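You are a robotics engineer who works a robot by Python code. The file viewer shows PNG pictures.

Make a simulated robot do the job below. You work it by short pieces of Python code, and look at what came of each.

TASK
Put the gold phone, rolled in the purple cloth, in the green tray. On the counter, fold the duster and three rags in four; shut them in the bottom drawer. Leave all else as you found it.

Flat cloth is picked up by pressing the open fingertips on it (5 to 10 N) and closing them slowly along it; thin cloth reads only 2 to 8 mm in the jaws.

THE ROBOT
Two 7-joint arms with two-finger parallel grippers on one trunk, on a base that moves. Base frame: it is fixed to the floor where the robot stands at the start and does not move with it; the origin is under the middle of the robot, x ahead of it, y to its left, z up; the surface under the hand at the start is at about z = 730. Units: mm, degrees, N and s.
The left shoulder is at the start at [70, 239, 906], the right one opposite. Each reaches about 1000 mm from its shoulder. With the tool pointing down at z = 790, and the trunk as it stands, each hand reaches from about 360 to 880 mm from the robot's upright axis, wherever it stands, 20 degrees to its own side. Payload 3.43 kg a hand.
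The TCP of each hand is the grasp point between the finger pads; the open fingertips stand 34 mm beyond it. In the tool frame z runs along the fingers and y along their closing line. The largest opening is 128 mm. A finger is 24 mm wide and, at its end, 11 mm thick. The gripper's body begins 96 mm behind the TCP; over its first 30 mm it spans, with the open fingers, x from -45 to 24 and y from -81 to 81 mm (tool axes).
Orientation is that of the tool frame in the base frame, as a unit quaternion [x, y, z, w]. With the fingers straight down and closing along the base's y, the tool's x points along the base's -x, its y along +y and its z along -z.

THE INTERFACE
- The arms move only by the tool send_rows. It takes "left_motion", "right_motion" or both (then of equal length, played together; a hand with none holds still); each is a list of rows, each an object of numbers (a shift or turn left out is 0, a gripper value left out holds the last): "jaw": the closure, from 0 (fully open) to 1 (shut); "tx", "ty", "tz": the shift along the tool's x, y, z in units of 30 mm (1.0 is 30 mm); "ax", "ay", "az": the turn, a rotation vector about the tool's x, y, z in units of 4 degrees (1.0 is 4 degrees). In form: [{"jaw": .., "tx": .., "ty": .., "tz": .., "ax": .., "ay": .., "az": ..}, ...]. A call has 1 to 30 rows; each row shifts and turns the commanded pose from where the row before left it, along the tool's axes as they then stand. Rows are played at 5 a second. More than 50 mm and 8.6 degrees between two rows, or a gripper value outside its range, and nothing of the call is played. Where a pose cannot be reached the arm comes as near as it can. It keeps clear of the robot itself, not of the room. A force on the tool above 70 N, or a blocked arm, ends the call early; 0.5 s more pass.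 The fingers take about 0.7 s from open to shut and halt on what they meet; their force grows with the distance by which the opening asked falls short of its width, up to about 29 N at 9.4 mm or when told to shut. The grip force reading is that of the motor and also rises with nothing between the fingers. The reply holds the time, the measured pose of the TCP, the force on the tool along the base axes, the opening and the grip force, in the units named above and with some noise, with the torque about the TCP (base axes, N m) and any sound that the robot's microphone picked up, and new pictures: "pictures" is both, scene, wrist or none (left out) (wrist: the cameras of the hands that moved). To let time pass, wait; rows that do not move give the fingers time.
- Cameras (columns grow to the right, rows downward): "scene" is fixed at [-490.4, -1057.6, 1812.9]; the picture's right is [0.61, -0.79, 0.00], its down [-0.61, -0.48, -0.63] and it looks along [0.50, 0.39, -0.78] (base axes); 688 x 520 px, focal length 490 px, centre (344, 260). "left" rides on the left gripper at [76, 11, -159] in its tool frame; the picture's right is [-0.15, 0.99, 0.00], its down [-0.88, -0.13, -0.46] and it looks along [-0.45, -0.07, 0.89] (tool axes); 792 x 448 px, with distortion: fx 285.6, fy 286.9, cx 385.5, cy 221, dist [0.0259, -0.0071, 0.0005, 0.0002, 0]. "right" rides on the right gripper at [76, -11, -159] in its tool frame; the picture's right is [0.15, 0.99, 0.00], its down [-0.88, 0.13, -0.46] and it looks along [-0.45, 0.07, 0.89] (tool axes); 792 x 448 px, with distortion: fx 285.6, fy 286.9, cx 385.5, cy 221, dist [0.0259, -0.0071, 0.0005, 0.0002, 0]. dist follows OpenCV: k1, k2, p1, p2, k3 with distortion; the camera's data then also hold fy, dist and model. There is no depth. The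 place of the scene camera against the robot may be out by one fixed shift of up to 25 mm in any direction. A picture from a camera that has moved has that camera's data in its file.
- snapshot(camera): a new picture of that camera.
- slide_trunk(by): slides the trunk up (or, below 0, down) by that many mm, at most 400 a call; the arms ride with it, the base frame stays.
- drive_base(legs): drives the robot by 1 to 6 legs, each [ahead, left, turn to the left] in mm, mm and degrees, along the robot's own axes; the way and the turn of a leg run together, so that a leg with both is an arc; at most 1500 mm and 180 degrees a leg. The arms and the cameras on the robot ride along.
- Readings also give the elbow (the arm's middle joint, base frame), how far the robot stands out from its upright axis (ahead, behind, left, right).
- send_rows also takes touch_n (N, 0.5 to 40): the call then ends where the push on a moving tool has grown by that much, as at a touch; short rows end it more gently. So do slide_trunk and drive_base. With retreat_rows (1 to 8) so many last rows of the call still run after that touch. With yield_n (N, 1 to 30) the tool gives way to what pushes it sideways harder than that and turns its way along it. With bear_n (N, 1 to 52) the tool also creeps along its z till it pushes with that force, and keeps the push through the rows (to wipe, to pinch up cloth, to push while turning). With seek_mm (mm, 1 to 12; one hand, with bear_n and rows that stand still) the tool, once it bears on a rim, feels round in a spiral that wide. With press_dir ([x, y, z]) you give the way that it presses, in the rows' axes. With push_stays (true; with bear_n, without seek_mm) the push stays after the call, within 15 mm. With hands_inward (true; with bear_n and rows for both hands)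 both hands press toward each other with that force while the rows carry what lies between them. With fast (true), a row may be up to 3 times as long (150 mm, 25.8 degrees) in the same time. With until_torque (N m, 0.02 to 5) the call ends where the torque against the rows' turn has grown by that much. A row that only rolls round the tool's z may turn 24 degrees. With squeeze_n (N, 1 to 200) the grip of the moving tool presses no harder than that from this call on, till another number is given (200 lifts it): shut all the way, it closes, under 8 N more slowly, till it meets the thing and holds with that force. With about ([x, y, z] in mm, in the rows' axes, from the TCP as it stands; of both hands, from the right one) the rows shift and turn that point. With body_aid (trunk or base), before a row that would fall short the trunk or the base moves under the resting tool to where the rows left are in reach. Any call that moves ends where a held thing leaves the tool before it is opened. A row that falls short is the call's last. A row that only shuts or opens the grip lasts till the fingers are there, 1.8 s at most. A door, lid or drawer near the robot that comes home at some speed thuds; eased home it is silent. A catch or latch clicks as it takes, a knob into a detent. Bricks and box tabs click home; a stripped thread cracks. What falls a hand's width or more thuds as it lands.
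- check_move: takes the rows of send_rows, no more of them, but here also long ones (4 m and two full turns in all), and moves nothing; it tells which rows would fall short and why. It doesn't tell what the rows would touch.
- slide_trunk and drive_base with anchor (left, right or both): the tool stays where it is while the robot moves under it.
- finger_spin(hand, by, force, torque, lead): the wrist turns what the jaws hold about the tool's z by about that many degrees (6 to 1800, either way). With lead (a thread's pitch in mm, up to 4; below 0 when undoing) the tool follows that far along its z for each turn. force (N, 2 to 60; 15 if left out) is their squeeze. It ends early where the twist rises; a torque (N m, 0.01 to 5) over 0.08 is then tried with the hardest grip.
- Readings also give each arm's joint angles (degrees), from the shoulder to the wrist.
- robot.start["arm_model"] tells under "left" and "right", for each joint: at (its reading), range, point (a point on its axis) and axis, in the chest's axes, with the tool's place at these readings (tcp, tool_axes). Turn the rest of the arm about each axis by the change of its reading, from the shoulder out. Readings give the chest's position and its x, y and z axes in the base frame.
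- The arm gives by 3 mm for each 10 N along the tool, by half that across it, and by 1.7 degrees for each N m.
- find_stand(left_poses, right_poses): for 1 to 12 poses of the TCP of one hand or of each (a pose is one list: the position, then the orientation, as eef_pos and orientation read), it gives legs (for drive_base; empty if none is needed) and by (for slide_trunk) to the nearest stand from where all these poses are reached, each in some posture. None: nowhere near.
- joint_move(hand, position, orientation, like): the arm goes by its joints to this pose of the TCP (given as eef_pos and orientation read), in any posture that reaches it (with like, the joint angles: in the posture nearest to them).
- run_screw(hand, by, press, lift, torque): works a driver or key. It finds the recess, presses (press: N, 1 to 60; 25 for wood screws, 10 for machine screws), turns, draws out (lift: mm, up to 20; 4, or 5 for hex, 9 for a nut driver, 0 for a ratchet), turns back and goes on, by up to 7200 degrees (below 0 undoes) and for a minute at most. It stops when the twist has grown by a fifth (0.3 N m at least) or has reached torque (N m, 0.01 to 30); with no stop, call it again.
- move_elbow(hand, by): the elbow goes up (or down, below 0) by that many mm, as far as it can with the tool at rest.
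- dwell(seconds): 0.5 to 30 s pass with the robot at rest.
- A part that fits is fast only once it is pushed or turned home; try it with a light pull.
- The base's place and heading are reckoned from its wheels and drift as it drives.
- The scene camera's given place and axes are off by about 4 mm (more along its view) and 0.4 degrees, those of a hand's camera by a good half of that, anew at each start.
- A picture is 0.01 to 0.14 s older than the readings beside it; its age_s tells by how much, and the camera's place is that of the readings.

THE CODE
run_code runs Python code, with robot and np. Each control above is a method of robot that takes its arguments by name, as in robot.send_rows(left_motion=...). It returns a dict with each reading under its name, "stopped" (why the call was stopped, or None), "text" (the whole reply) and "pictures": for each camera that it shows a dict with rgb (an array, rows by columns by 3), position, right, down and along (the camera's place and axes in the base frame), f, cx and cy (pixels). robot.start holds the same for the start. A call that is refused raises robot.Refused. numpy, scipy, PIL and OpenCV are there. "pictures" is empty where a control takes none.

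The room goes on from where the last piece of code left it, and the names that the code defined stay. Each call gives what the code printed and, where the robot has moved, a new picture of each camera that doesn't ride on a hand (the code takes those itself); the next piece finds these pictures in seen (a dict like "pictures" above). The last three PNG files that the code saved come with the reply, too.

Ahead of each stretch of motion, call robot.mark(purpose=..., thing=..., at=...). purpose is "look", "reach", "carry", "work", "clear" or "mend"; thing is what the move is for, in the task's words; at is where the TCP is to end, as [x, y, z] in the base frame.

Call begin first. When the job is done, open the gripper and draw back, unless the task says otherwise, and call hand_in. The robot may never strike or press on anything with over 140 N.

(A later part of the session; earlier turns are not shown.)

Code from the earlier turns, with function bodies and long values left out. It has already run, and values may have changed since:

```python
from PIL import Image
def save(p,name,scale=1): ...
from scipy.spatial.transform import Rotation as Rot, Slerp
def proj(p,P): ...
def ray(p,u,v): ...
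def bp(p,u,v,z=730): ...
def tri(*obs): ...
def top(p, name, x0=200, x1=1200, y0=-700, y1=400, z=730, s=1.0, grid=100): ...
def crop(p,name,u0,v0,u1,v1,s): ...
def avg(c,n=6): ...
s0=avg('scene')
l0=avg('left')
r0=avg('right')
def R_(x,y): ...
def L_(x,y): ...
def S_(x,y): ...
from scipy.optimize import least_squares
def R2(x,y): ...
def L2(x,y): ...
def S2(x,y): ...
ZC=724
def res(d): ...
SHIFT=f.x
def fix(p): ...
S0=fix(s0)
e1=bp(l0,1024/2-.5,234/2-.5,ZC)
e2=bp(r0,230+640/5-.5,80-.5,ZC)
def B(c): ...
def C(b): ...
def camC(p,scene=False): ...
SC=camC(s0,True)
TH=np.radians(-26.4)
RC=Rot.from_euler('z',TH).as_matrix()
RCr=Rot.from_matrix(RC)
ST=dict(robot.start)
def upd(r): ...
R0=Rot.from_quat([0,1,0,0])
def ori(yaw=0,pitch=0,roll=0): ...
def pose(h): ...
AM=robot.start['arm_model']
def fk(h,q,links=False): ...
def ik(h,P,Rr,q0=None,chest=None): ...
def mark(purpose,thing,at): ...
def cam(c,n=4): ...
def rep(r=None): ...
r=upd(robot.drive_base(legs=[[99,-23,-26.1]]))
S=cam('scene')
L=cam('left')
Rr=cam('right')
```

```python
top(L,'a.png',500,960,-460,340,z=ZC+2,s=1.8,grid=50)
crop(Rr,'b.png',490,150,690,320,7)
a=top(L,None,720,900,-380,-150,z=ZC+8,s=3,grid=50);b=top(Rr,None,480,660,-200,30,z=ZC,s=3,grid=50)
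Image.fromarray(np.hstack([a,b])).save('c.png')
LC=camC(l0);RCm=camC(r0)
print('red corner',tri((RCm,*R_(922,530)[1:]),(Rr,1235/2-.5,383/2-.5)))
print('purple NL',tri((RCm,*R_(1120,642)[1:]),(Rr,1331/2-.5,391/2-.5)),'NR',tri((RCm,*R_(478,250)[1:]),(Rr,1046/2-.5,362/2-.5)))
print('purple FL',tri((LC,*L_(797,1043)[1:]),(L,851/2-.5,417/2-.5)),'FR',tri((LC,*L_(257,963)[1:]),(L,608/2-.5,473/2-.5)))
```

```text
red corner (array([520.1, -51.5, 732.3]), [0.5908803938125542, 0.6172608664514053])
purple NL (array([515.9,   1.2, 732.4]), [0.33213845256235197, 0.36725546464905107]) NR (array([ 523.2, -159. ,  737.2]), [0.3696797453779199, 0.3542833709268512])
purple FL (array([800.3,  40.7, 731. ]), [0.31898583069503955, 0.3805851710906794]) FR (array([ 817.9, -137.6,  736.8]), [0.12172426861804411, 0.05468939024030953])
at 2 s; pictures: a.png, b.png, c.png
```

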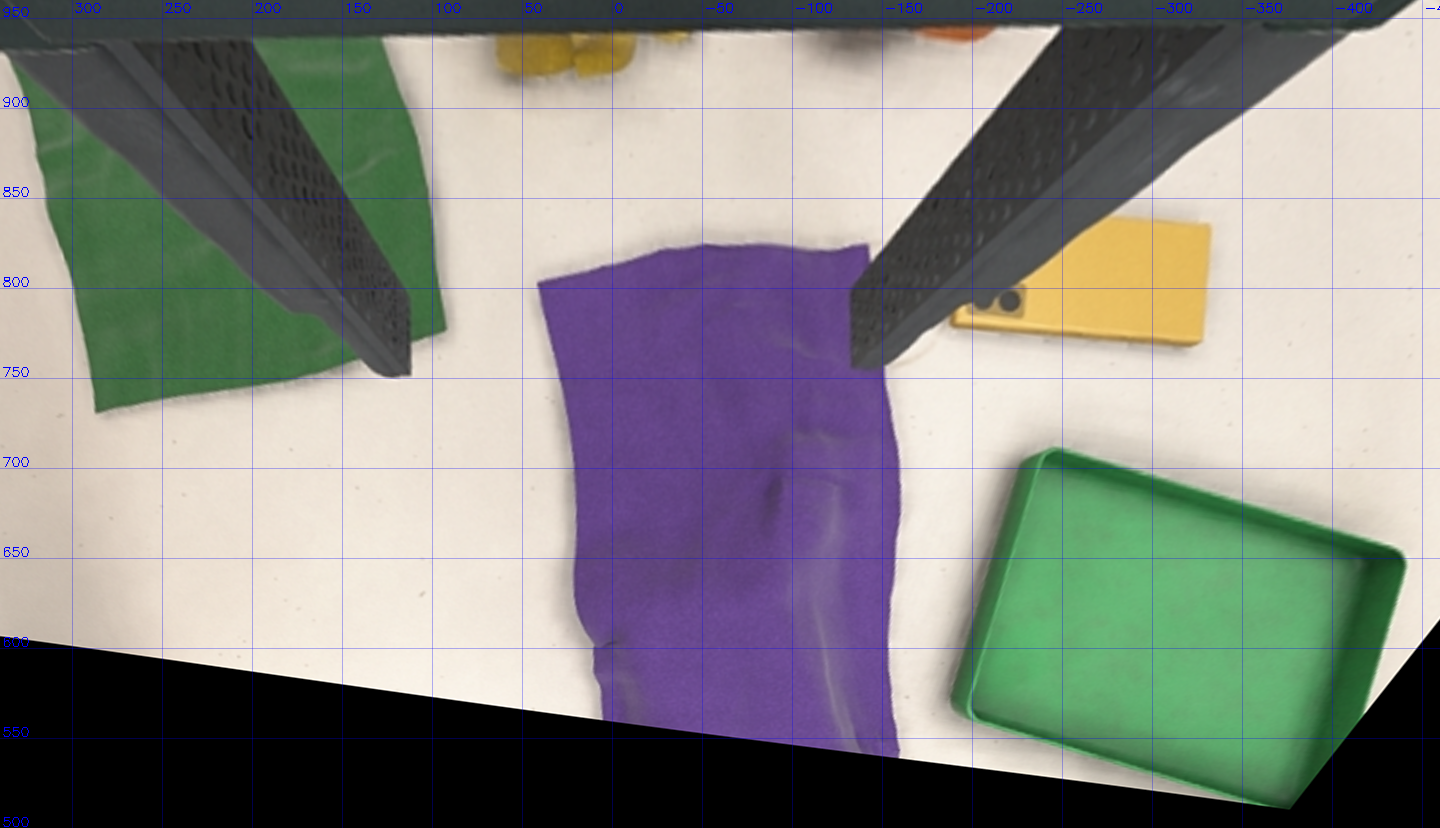

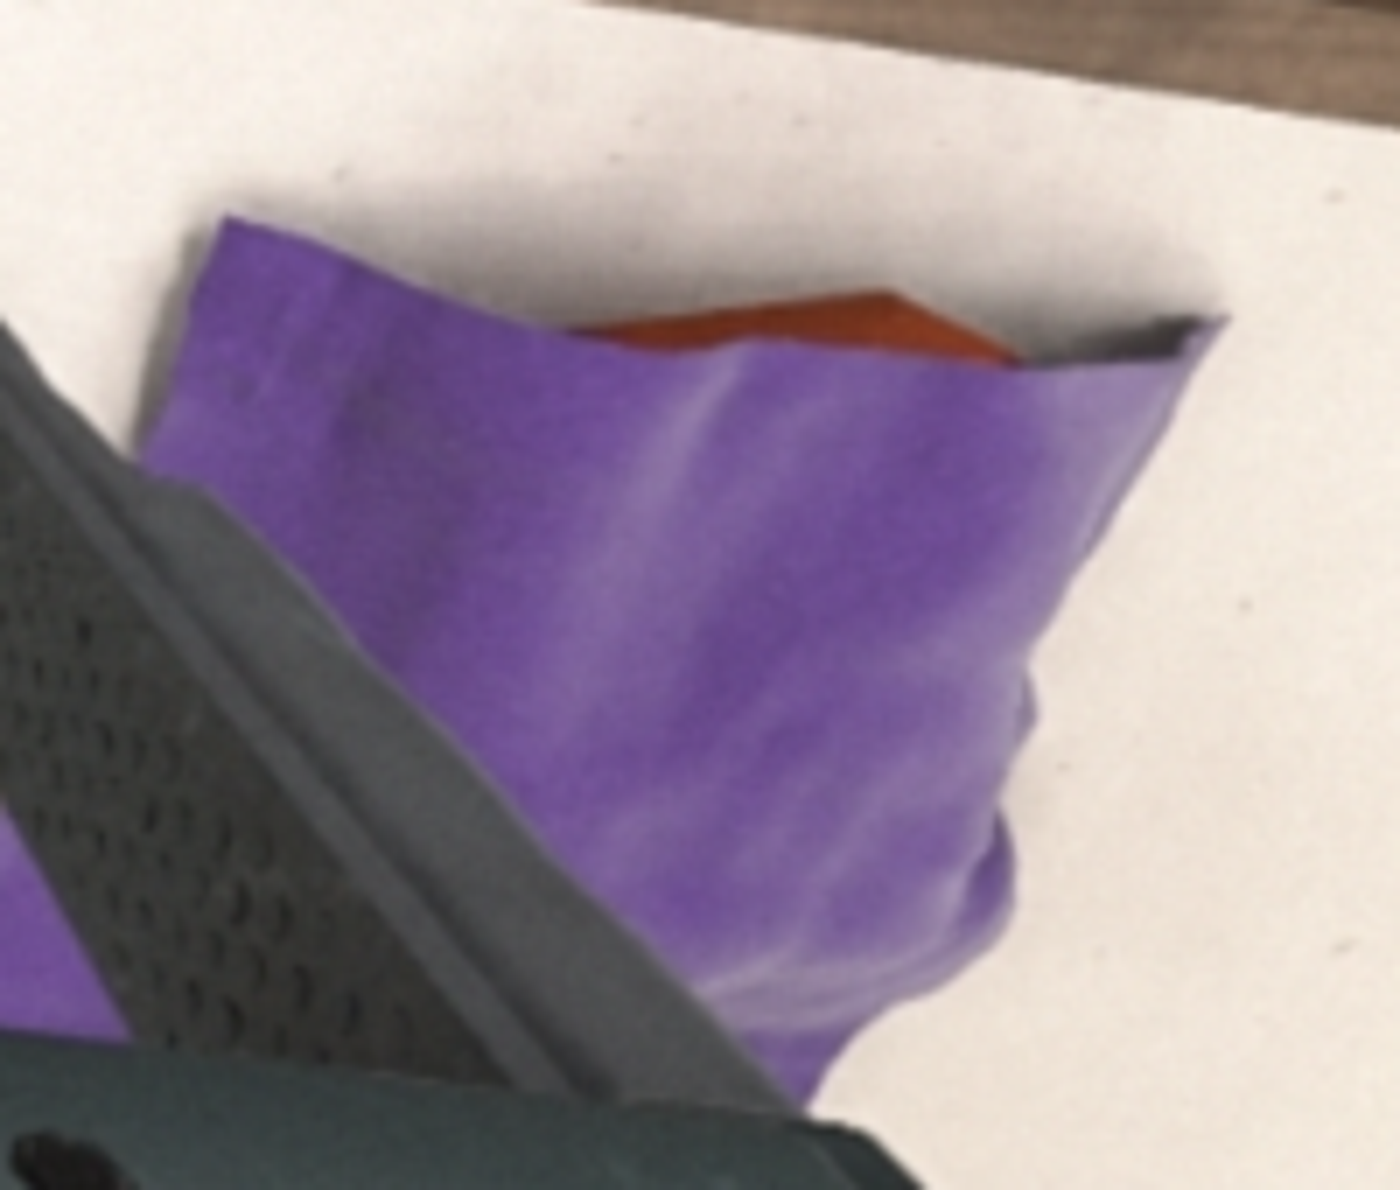

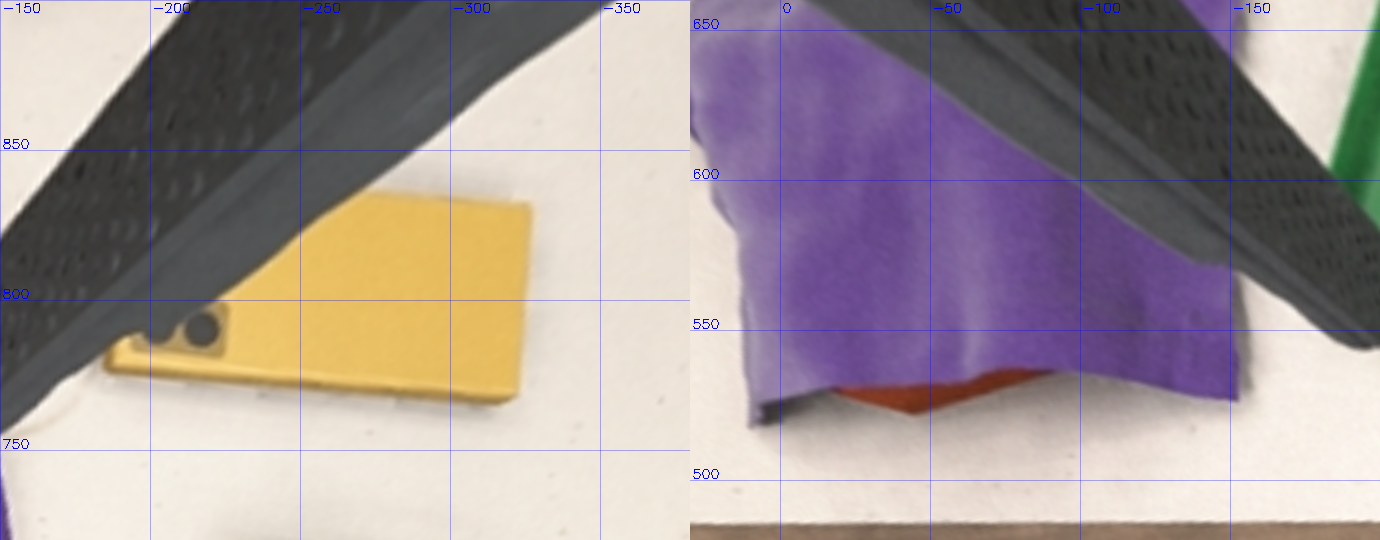

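```python
from scipy.interpolate import PchipInterpolator
TIP=34.
CMD={'left':[0,0,0,128.],'right':[0,0,0,128.]}   # yaw,pitch,roll,gap last asked
def tip(h):
    p,R=pose(h);return p+TIP*R.apply([0,0,1])
def ypr(h):
    R=pose(h)[1]*R0.inv()
    x,y,z=R.as_euler('XYZ',degrees=True)
    z+=360*np.round((CMD[h][0]-z)/360)
    return [z,-y,x]
def W(a,l,z,yaw=None,pitch=None,roll=None,gap=None): return [a,l,z,yaw,pitch,roll,gap]
def build(paths,v=35,w=7,n=None,ease=True):
    hs=list(paths);K={}
    for h in hs:
        k=[list(tip(h))+ypr(h)+[CMD[h][3]]]
        for wp in paths[h]: k.append([k[-1][i] if wp[i] is None else wp[i] for i in range(7)])
        K[h]=np.array(k,float)
    m=max(len(K[h]) for h in hs)
    for h in hs:
        while len(K[h])<m: K[h]=np.vstack([K[h],K[h][-1]])
    s=[0]
    for i in range(1,m):
        c=.3
        for h in hs:
            a,b=K[h][i-1],K[h][i]
            c=max(c,np.linalg.norm(b[:3]-a[:3])/v,np.degrees((ori(*b[3:6])*ori(*a[3:6]).inv()).magnitude())/w,abs(b[3]-a[3])/w)
        s.append(s[-1]+c)
    N=n or max(1,int(np.ceil(s[-1]*(1.15 if ease else 1))))
    while True:
        t=np.linspace(0,1,N+1)
        if ease and N>3: t=.65*t+.35*(.5-.5*np.cos(np.pi*t))
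        out={};ok=True;traj={}
        for h in hs:
            X=PchipInterpolator(s,K[h],axis=0)(t*s[-1]);traj[h]=X
            p,R=pose(h);rows=[]
            for x in X[1:]:
                Rn=ori(*x[3:6]);pn=x[:3]-TIP*Rn.apply([0,0,1])
                d=R.inv().apply(pn-p);rv=np.degrees((R.inv()*Rn).as_rotvec())
                if np.linalg.norm(d)>49 or np.linalg.norm(rv)>8.5: ok=False
                rows.append(dict(tx=d[0]/30,ty=d[1]/30,tz=d[2]/30,ax=rv[0]/4,ay=rv[1]/4,az=rv[2]/4,jaw=float(np.clip(1-x[6]/128,0,1))))
                p,R=pn,Rn
            out[h]=[{k:float(x) for k,x in r.items()} for r in rows]
        if ok: return out,K,traj
        N+=1
def go(left=None,right=None,v=35,w=7,n=None,ease=True,dry=False,quiet=False,**kw):
    paths={h:p for h,p in(('left',left),('right',right)) if p}
    out,K,traj=build(paths,v,w,n,ease);N=len(next(iter(out.values())))
    if dry:
        print('rows',N)
        o=out
        if N>30: o=build(paths,v,w,None,False)[0]; o={h:x[:30] for h,x in o.items()}
        print(robot.check_move(**{h+'_motion':x for h,x in o.items()})['text']);return
    for i in range(0,N,30):
        r=upd(robot.send_rows(**{h+'_motion':x[i:i+30] for h,x in out.items()},**kw))
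        if r['stopped']: break
    for h in paths:
        CMD[h]=list(K[h][-1][3:])
        e=tip(h)-K[h][-1][:3]
        if np.linalg.norm(e)>4: print(h,'off target by',e)
    extra=[x for x in r['text'].split('\n') if not any(x.startswith(k) for k in('t:','left_','right_','trunk','robot x','stands','chest'))]
    if extra: print(extra)
    if not quiet: st(r)
    return r
def st(r=None):
    if r is not None and r.get('stopped'): print('STOPPED',r['stopped'])
    for h in('left','right'):
        print(h,'tip',tip(h),'ypr',np.array(ypr(h)),'F',C(ST[h+'_contact_force']),'gap',ST[h+'_finger_gap'],'gf',ST[h+'_gripper_force'],'q',np.round(ST[h+'_joint angles']).astype(int).tolist(),'el',C(ST[h+'_elbow']).round())
def tcp(wp): return np.array(wp[:3])+[0,0,TIP]
Lw=[W(796,-53,775,-84,0,0,38)];Rw=[W(803,-256,790,-94,0,0,95)]
go(Lw,Rw,dry=True)
```

```text
rows 16
every row is in reach
at 2 s; pictures: scene
```

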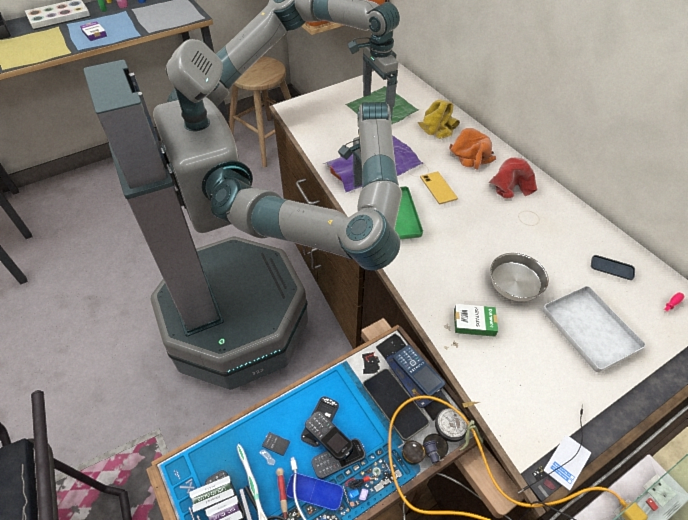

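```python
mark('reach','purple cloth',tcp(Lw[-1]))
go(Lw,Rw)
L=cam('left');Rr=cam('right')
save(L,'a.png',2);save(Rr,'b.png',2)
a=top(L,None,700,900,-180,60,z=728,s=3,grid=50);b=top(Rr,None,700,900,-370,-150,z=734,s=3,grid=50)
Image.fromarray(np.hstack([a,b])).save('c.png')
```

```text
["left joints allow a turn about the tool's z of: [140.0, -220.0]", "right joints allow a turn about the tool's z of: [230.0, -120.0]"]
left tip [796.1 -52.3 775.7] ypr [-84.   -0.    0.2] F [ 0.  -0.8  0.1] gap 38.1 gf 0.0 q [104, 0, -92, 58, 102, -96, -26] el [ 584.  213. 1007.]
right tip [ 802.1 -255.2  790.9] ypr [-93.9  -0.3   0. ] F [-0.3 -0.1  0.7] gap 93.9 gf 0.1 q [117, 33, -114, 76, -66, 88, -47] el [ 517. -442. 1066.]
at 7 s; pictures: scene, a.png, b.png, c.png
```

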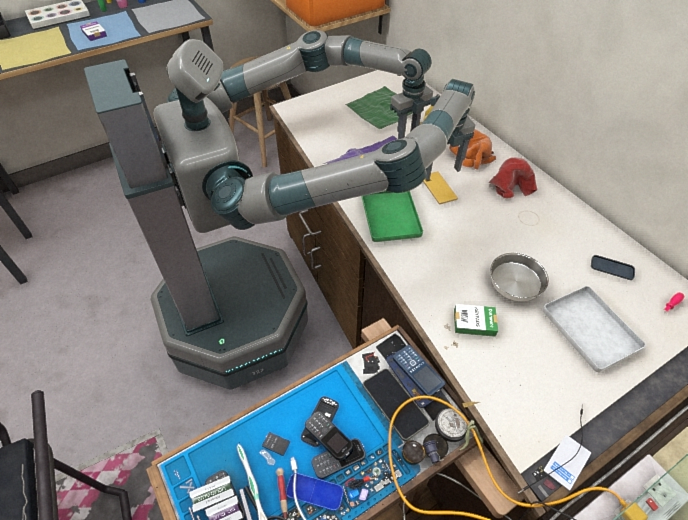

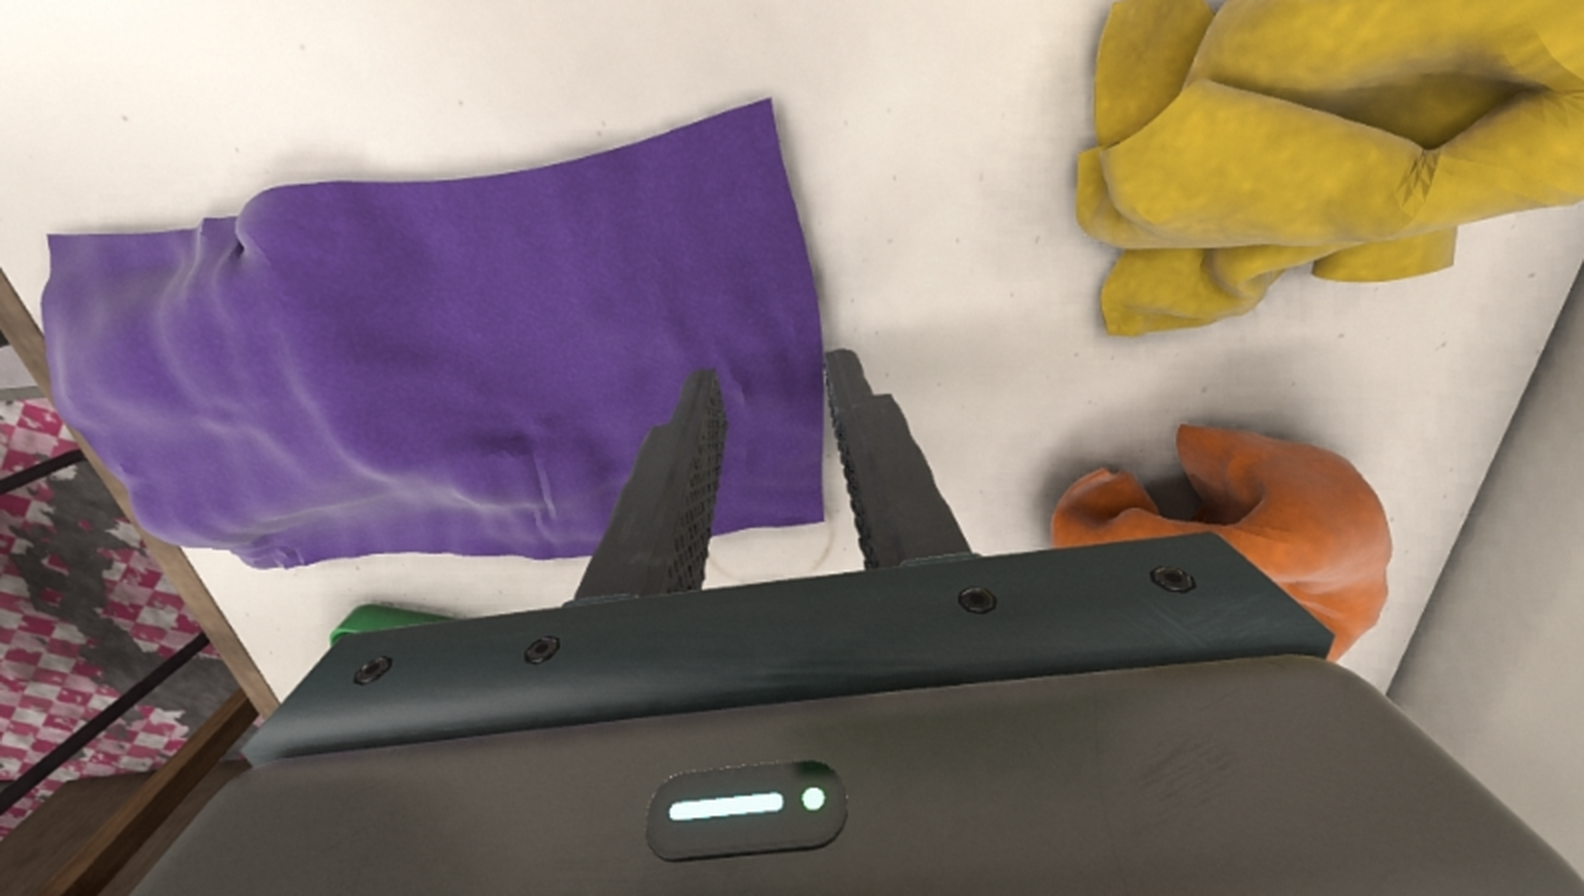

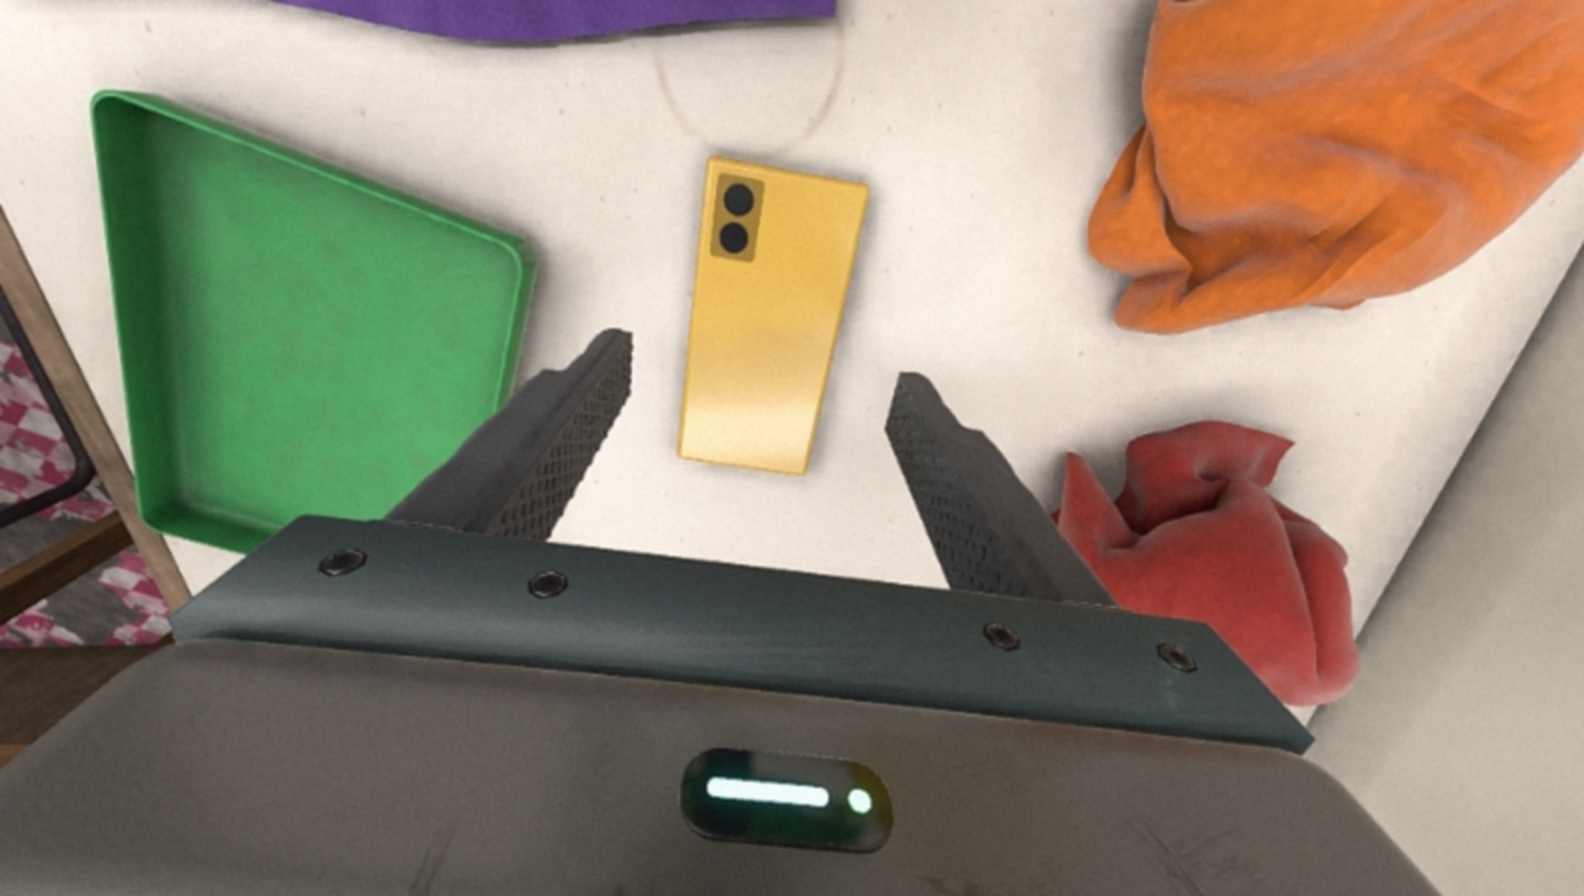

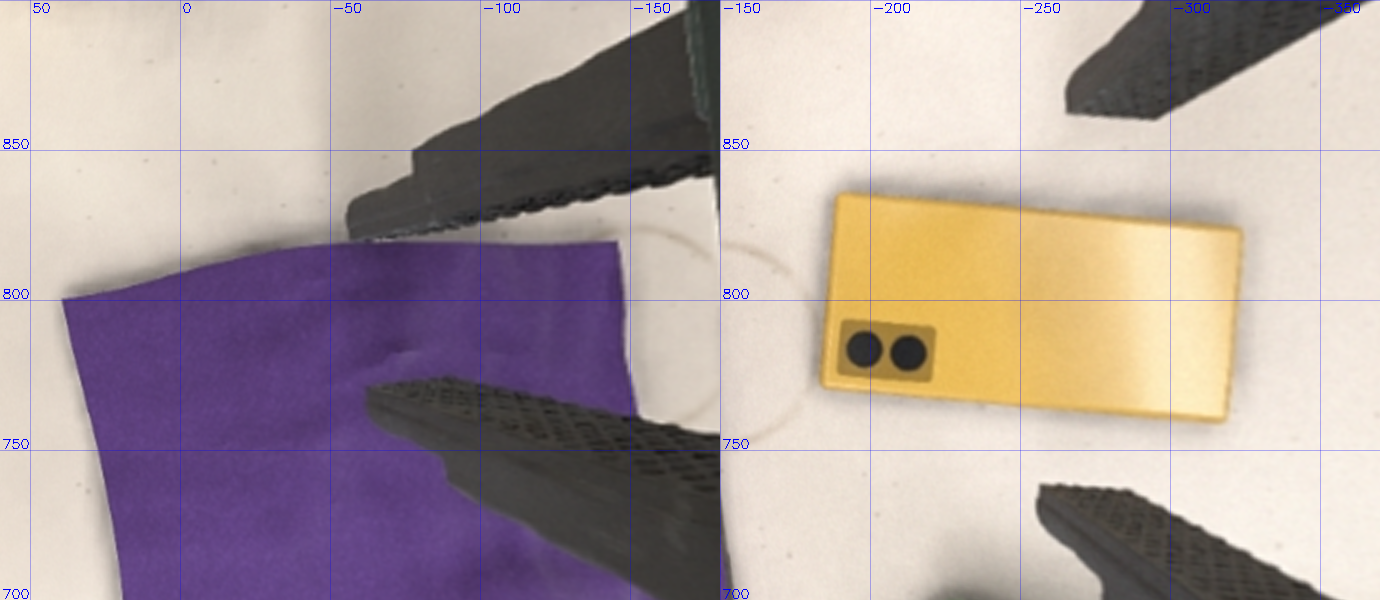

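```python
def press_close(hs,F=7,step=5,wait=3,to=0):
    if isinstance(hs,str): hs=[hs]
    g0=max(CMD[h][3] for h in hs);n=max(1,int(round((g0-to)/step)))
    rows={}
    for h in hs:
        gs=[CMD[h][3]]*wait+list(np.linspace(CMD[h][3],to,n+1)[1:])+[to]
        rows[h+'_motion']=[dict(jaw=float(1-g/128)) for g in gs];CMD[h][3]=to
    r=upd(robot.send_rows(**rows,bear_n=F))
    extra=[x for x in r['text'].split('\n') if not any(x.startswith(k) for k in('left_','right_','trunk','robot x','stands','chest','left joints','right joints'))]
    print(extra);st(r);return r
st()
mark('reach','purple cloth',(791,-53,762))
go([W(791,-53,734)],v=20)
press_close('left')
L=cam('left');save(L,'a.png',2)
```

```text
left tip [796.1 -52.3 775.7] ypr [-84.   -0.    0.2] F [ 0.  -0.8  0.1] gap 38.1 gf 0.0 q [104, 0, -92, 58, 102, -96, -26] el [ 584.  213. 1007.]
right tip [ 802.1 -255.2  790.9] ypr [-93.9  -0.3   0. ] F [-0.3 -0.1  0.7] gap 93.9 gf 0.1 q [117, 33, -114, 76, -66, 88, -47] el [ 517. -442. 1066.]
["left joints allow a turn about the tool's z of: [140.0, -200.0]"]
left tip [790.6 -53.8 734.1] ypr [-84.    0.1   0.1] F [-0.2 -0.5  0.3] gap 38.1 gf 0.2 q [101, 1, -94, 62, 101, -92, -24] el [589. 221. 988.]
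right tip [ 802.2 -255.4  790.9] ypr [-93.9  -0.3   0. ] F [-0.  -0.2  0.4] gap 93.9 gf 0.0 q [117, 33, -114, 76, -66, 88, -47] el [ 517. -442. 1066.]
['t: 12.1']
left tip [790.6 -53.9 731.2] ypr [-84.1   0.3   0.1] F [-1.  -0.9  7.2] gap 2.0 gf 28.7 q [101, 1, -94, 62, 101, -92, -24] el [590. 222. 985.]
right tip [ 801.9 -255.4  791.2] ypr [-93.9  -0.3   0. ] F [-0.2 -0.3  0.2] gap 93.9 gf 0.1 q [117, 33, -114, 76, -66, 88, -47] el [ 517. -442. 1066.]
at 12 s; pictures: scene, a.png
```

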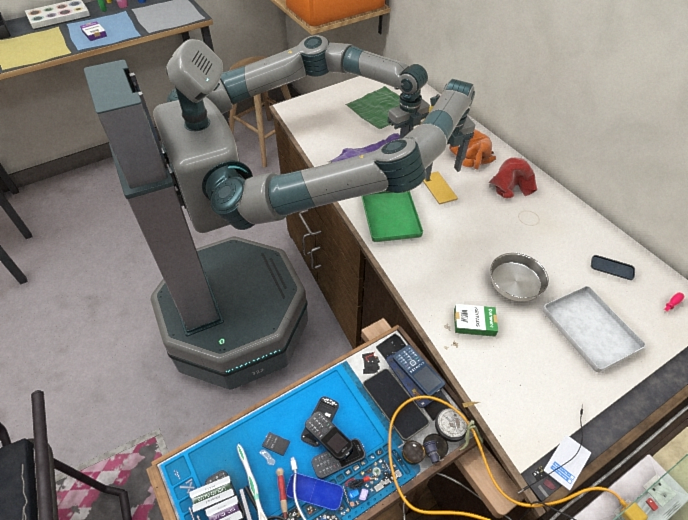

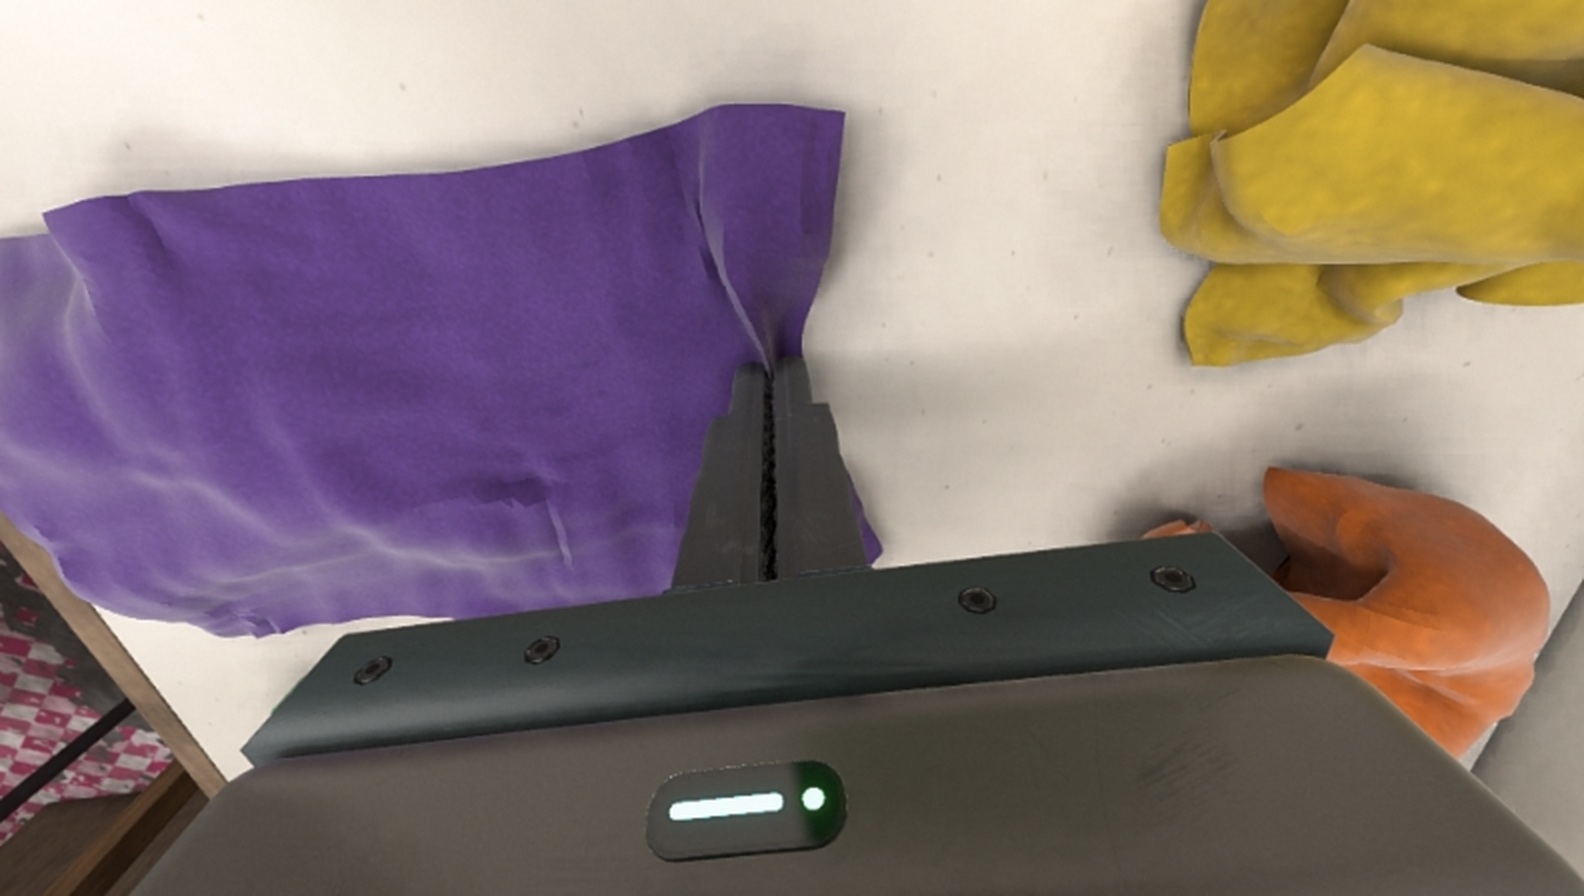

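```python
ZC=730
Lw=[W(745,-55,850,-84),W(660,-50,1005,-65),W(615,40,1045,0)]
go(Lw,dry=True)
for P,y in [((615,40,1079),0),((660,-50,1039),-65),((610,340,780),0)]:
    print(ik('left',P,ori(y)))
```

```text
rows 21
every row is in reach
(array([ 139.4,   14.2, -101.4,   78. ,  136.4, -101.9,   63.1]), np.float64(0.0025861095650442597), array([ 448.1,  319.2, 1222.5]))
(array([ 124.6,    2.5,  -85.2,   65.6,  120.3, -108.7,    3.9]), np.float64(0.0009395210982140906), array([ 520.7,  232.4, 1151.7]))
(array([110.6,  59.8, -98.6, 116.3, 103.3, -93.7,  55.4]), np.float64(0.0033590439361043155), array([393.6, 598.2, 986.5]))
at 12 s; pictures: scene
```

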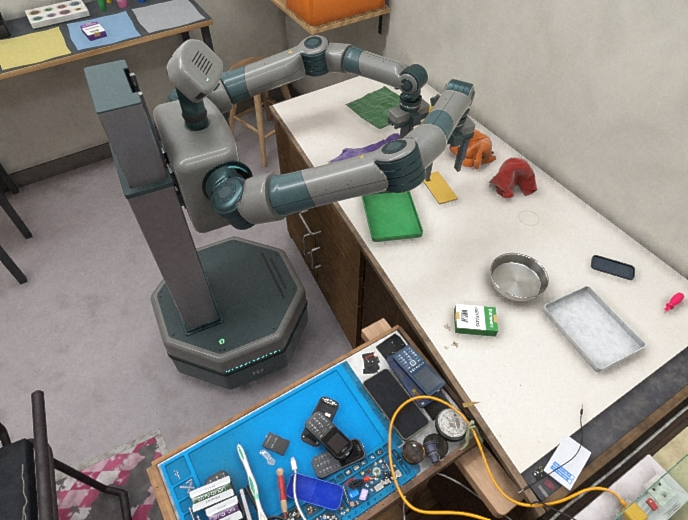

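```python
mark('carry','purple cloth',tcp(Lw[-1]))
go(Lw,v=28,w=6)
L=cam('left');S=cam('scene');save(L,'a.png',2);crop(S,'b.png',260,40,520,260,5)
```

```text
["left joints allow a turn about the tool's z of: [240.0, -130.0]"]
left tip [ 616.1   39.9 1043.1] ypr [ 0.1 -0.2  0.1] F [-0.7 -0.8  0.7] gap 2.0 gf 29.0 q [140, 14, -103, 78, 137, -101, 62] el [ 442.  319. 1227.]
right tip [ 802.  -255.1  791.1] ypr [-93.9  -0.3   0. ] F [ 0.2 -0.4  0.2] gap 93.9 gf 0.0 q [117, 33, -114, 76, -66, 88, -47] el [ 517. -442. 1066.]
at 19 s; pictures: scene, a.png, b.png
```

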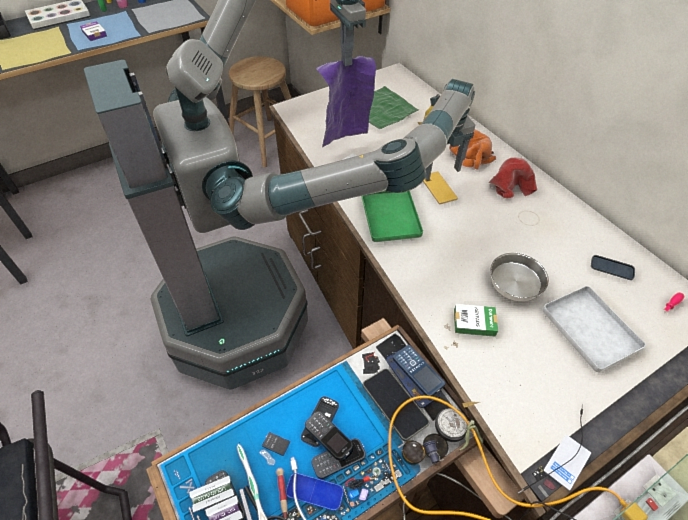

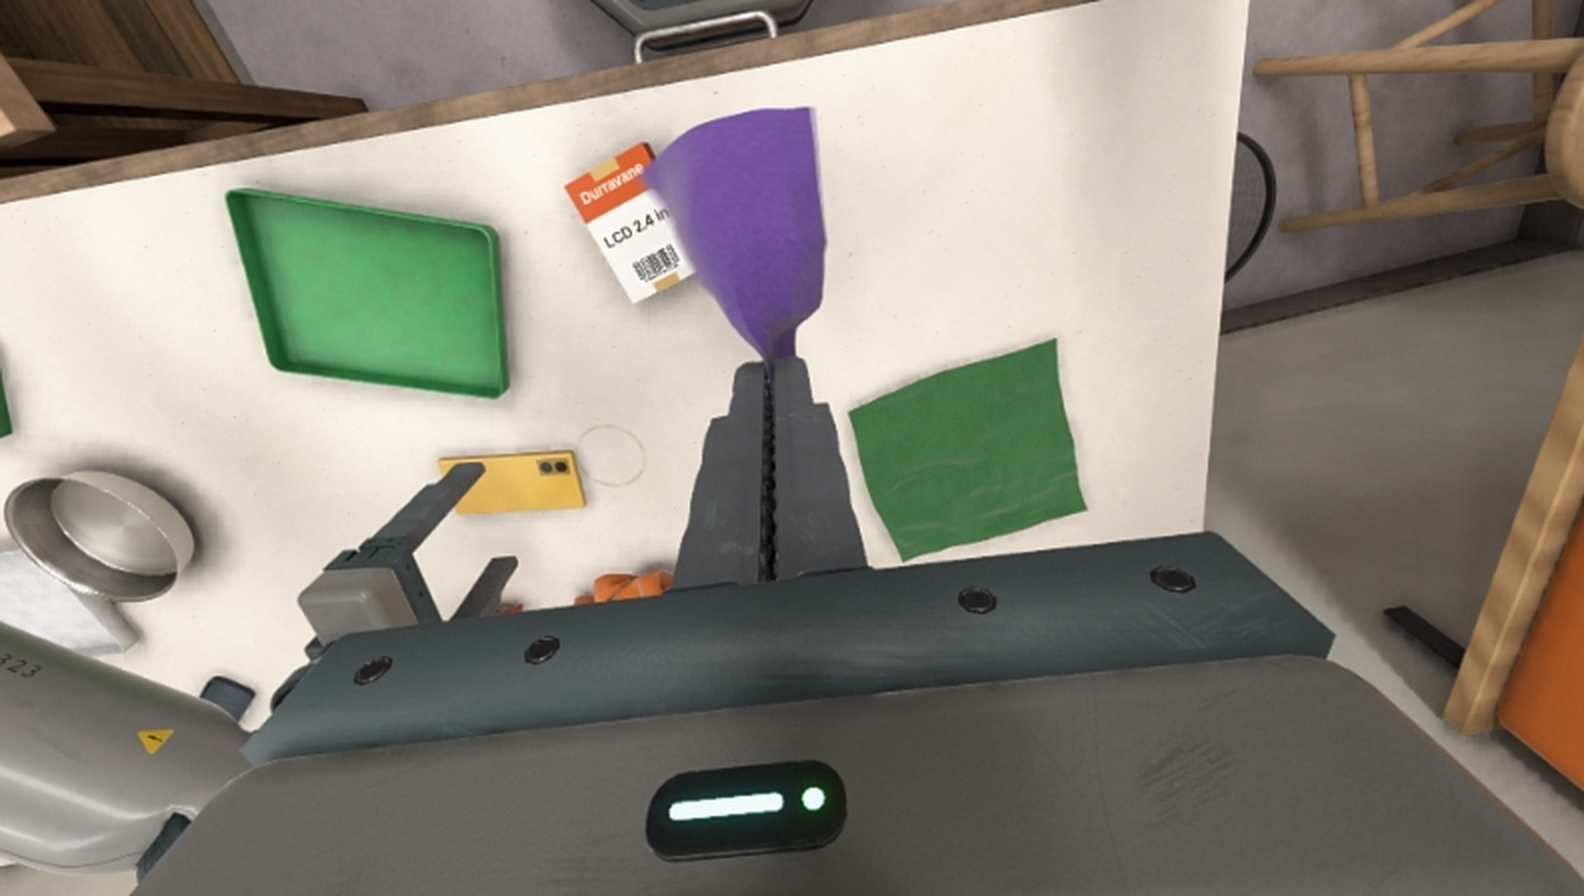

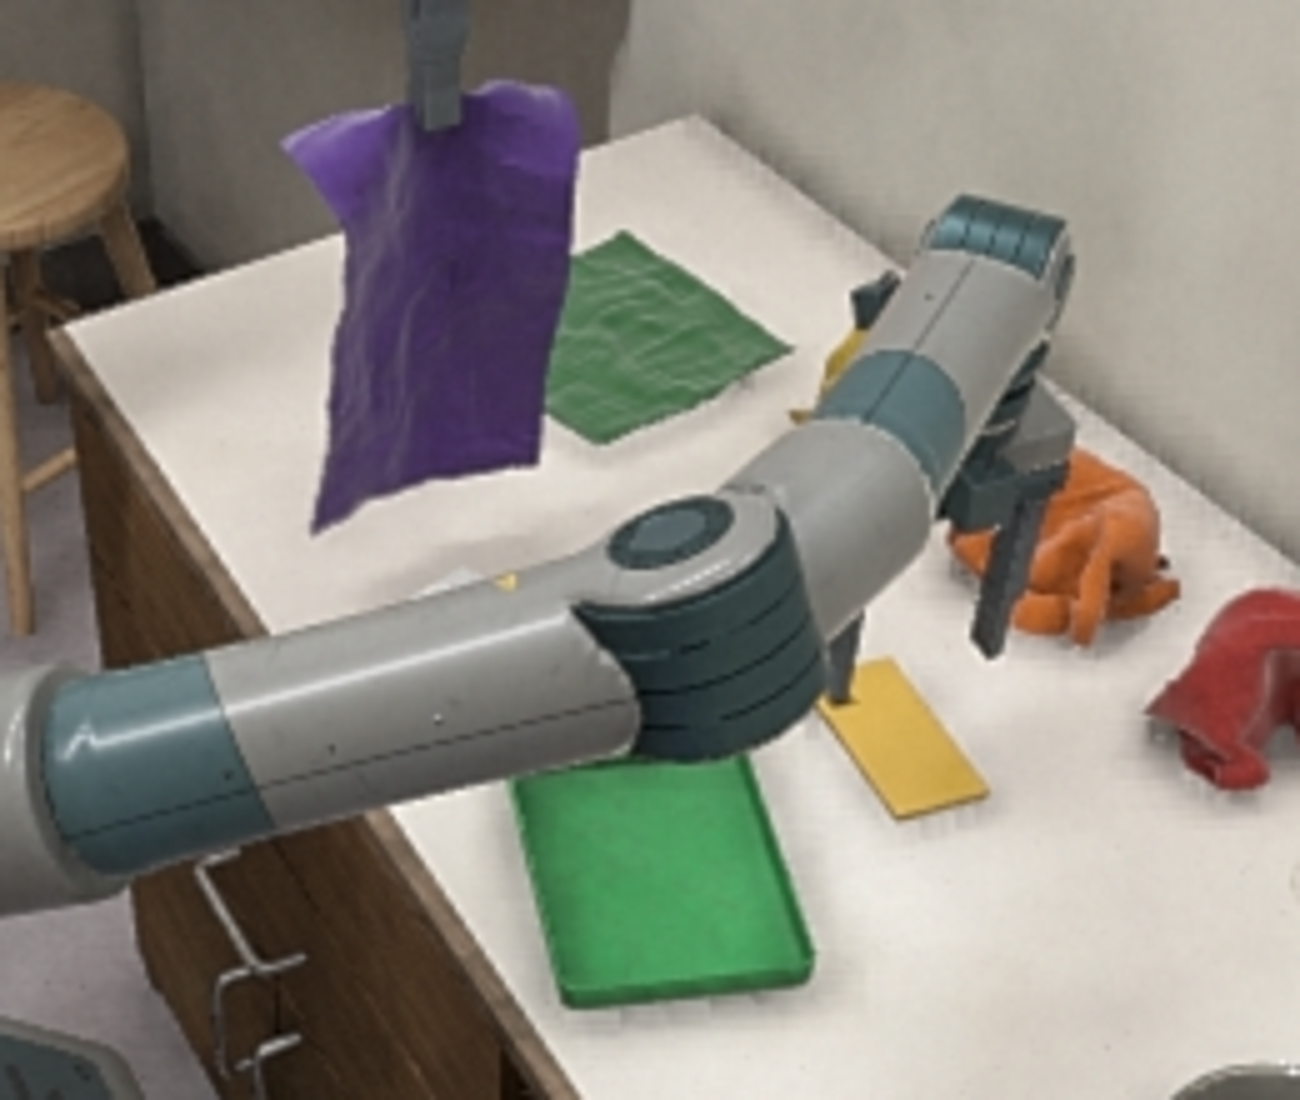

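```python
Lw=[W(612,62,990),W(612,205,858),W(612,345,742)]
mark('carry','purple cloth',tcp(Lw[-1]))
go(Lw,v=26)
L=cam('left');S=cam('scene');save(L,'a.png',2);top(L,'b.png',470,800,-100,420,z=ZC+1,s=2.5,grid=50);top(S,'c.png',470,800,-100,420,z=ZC+1,s=2.5,grid=50)
```

```text
["left joints allow a turn about the tool's z of: [220.0, -120.0]"]
left tip [613.7 344.8 741.5] ypr [ 0.1 -0.2  0.1] F [-0.1 -0.9  0.1] gap 2.0 gf 29.3 q [126, 57, -120, 116, 108, -83, 52] el [ 379.  589. 1044.]
right tip [ 802.2 -254.3  791.3] ypr [-93.9  -0.2  -0.1] F [-0.  -0.4  0.2] gap 93.9 gf 0.0 q [117, 33, -114, 76, -66, 88, -47] el [ 517. -442. 1065.]
at 24 s; pictures: scene, a.png, b.png, c.png
```

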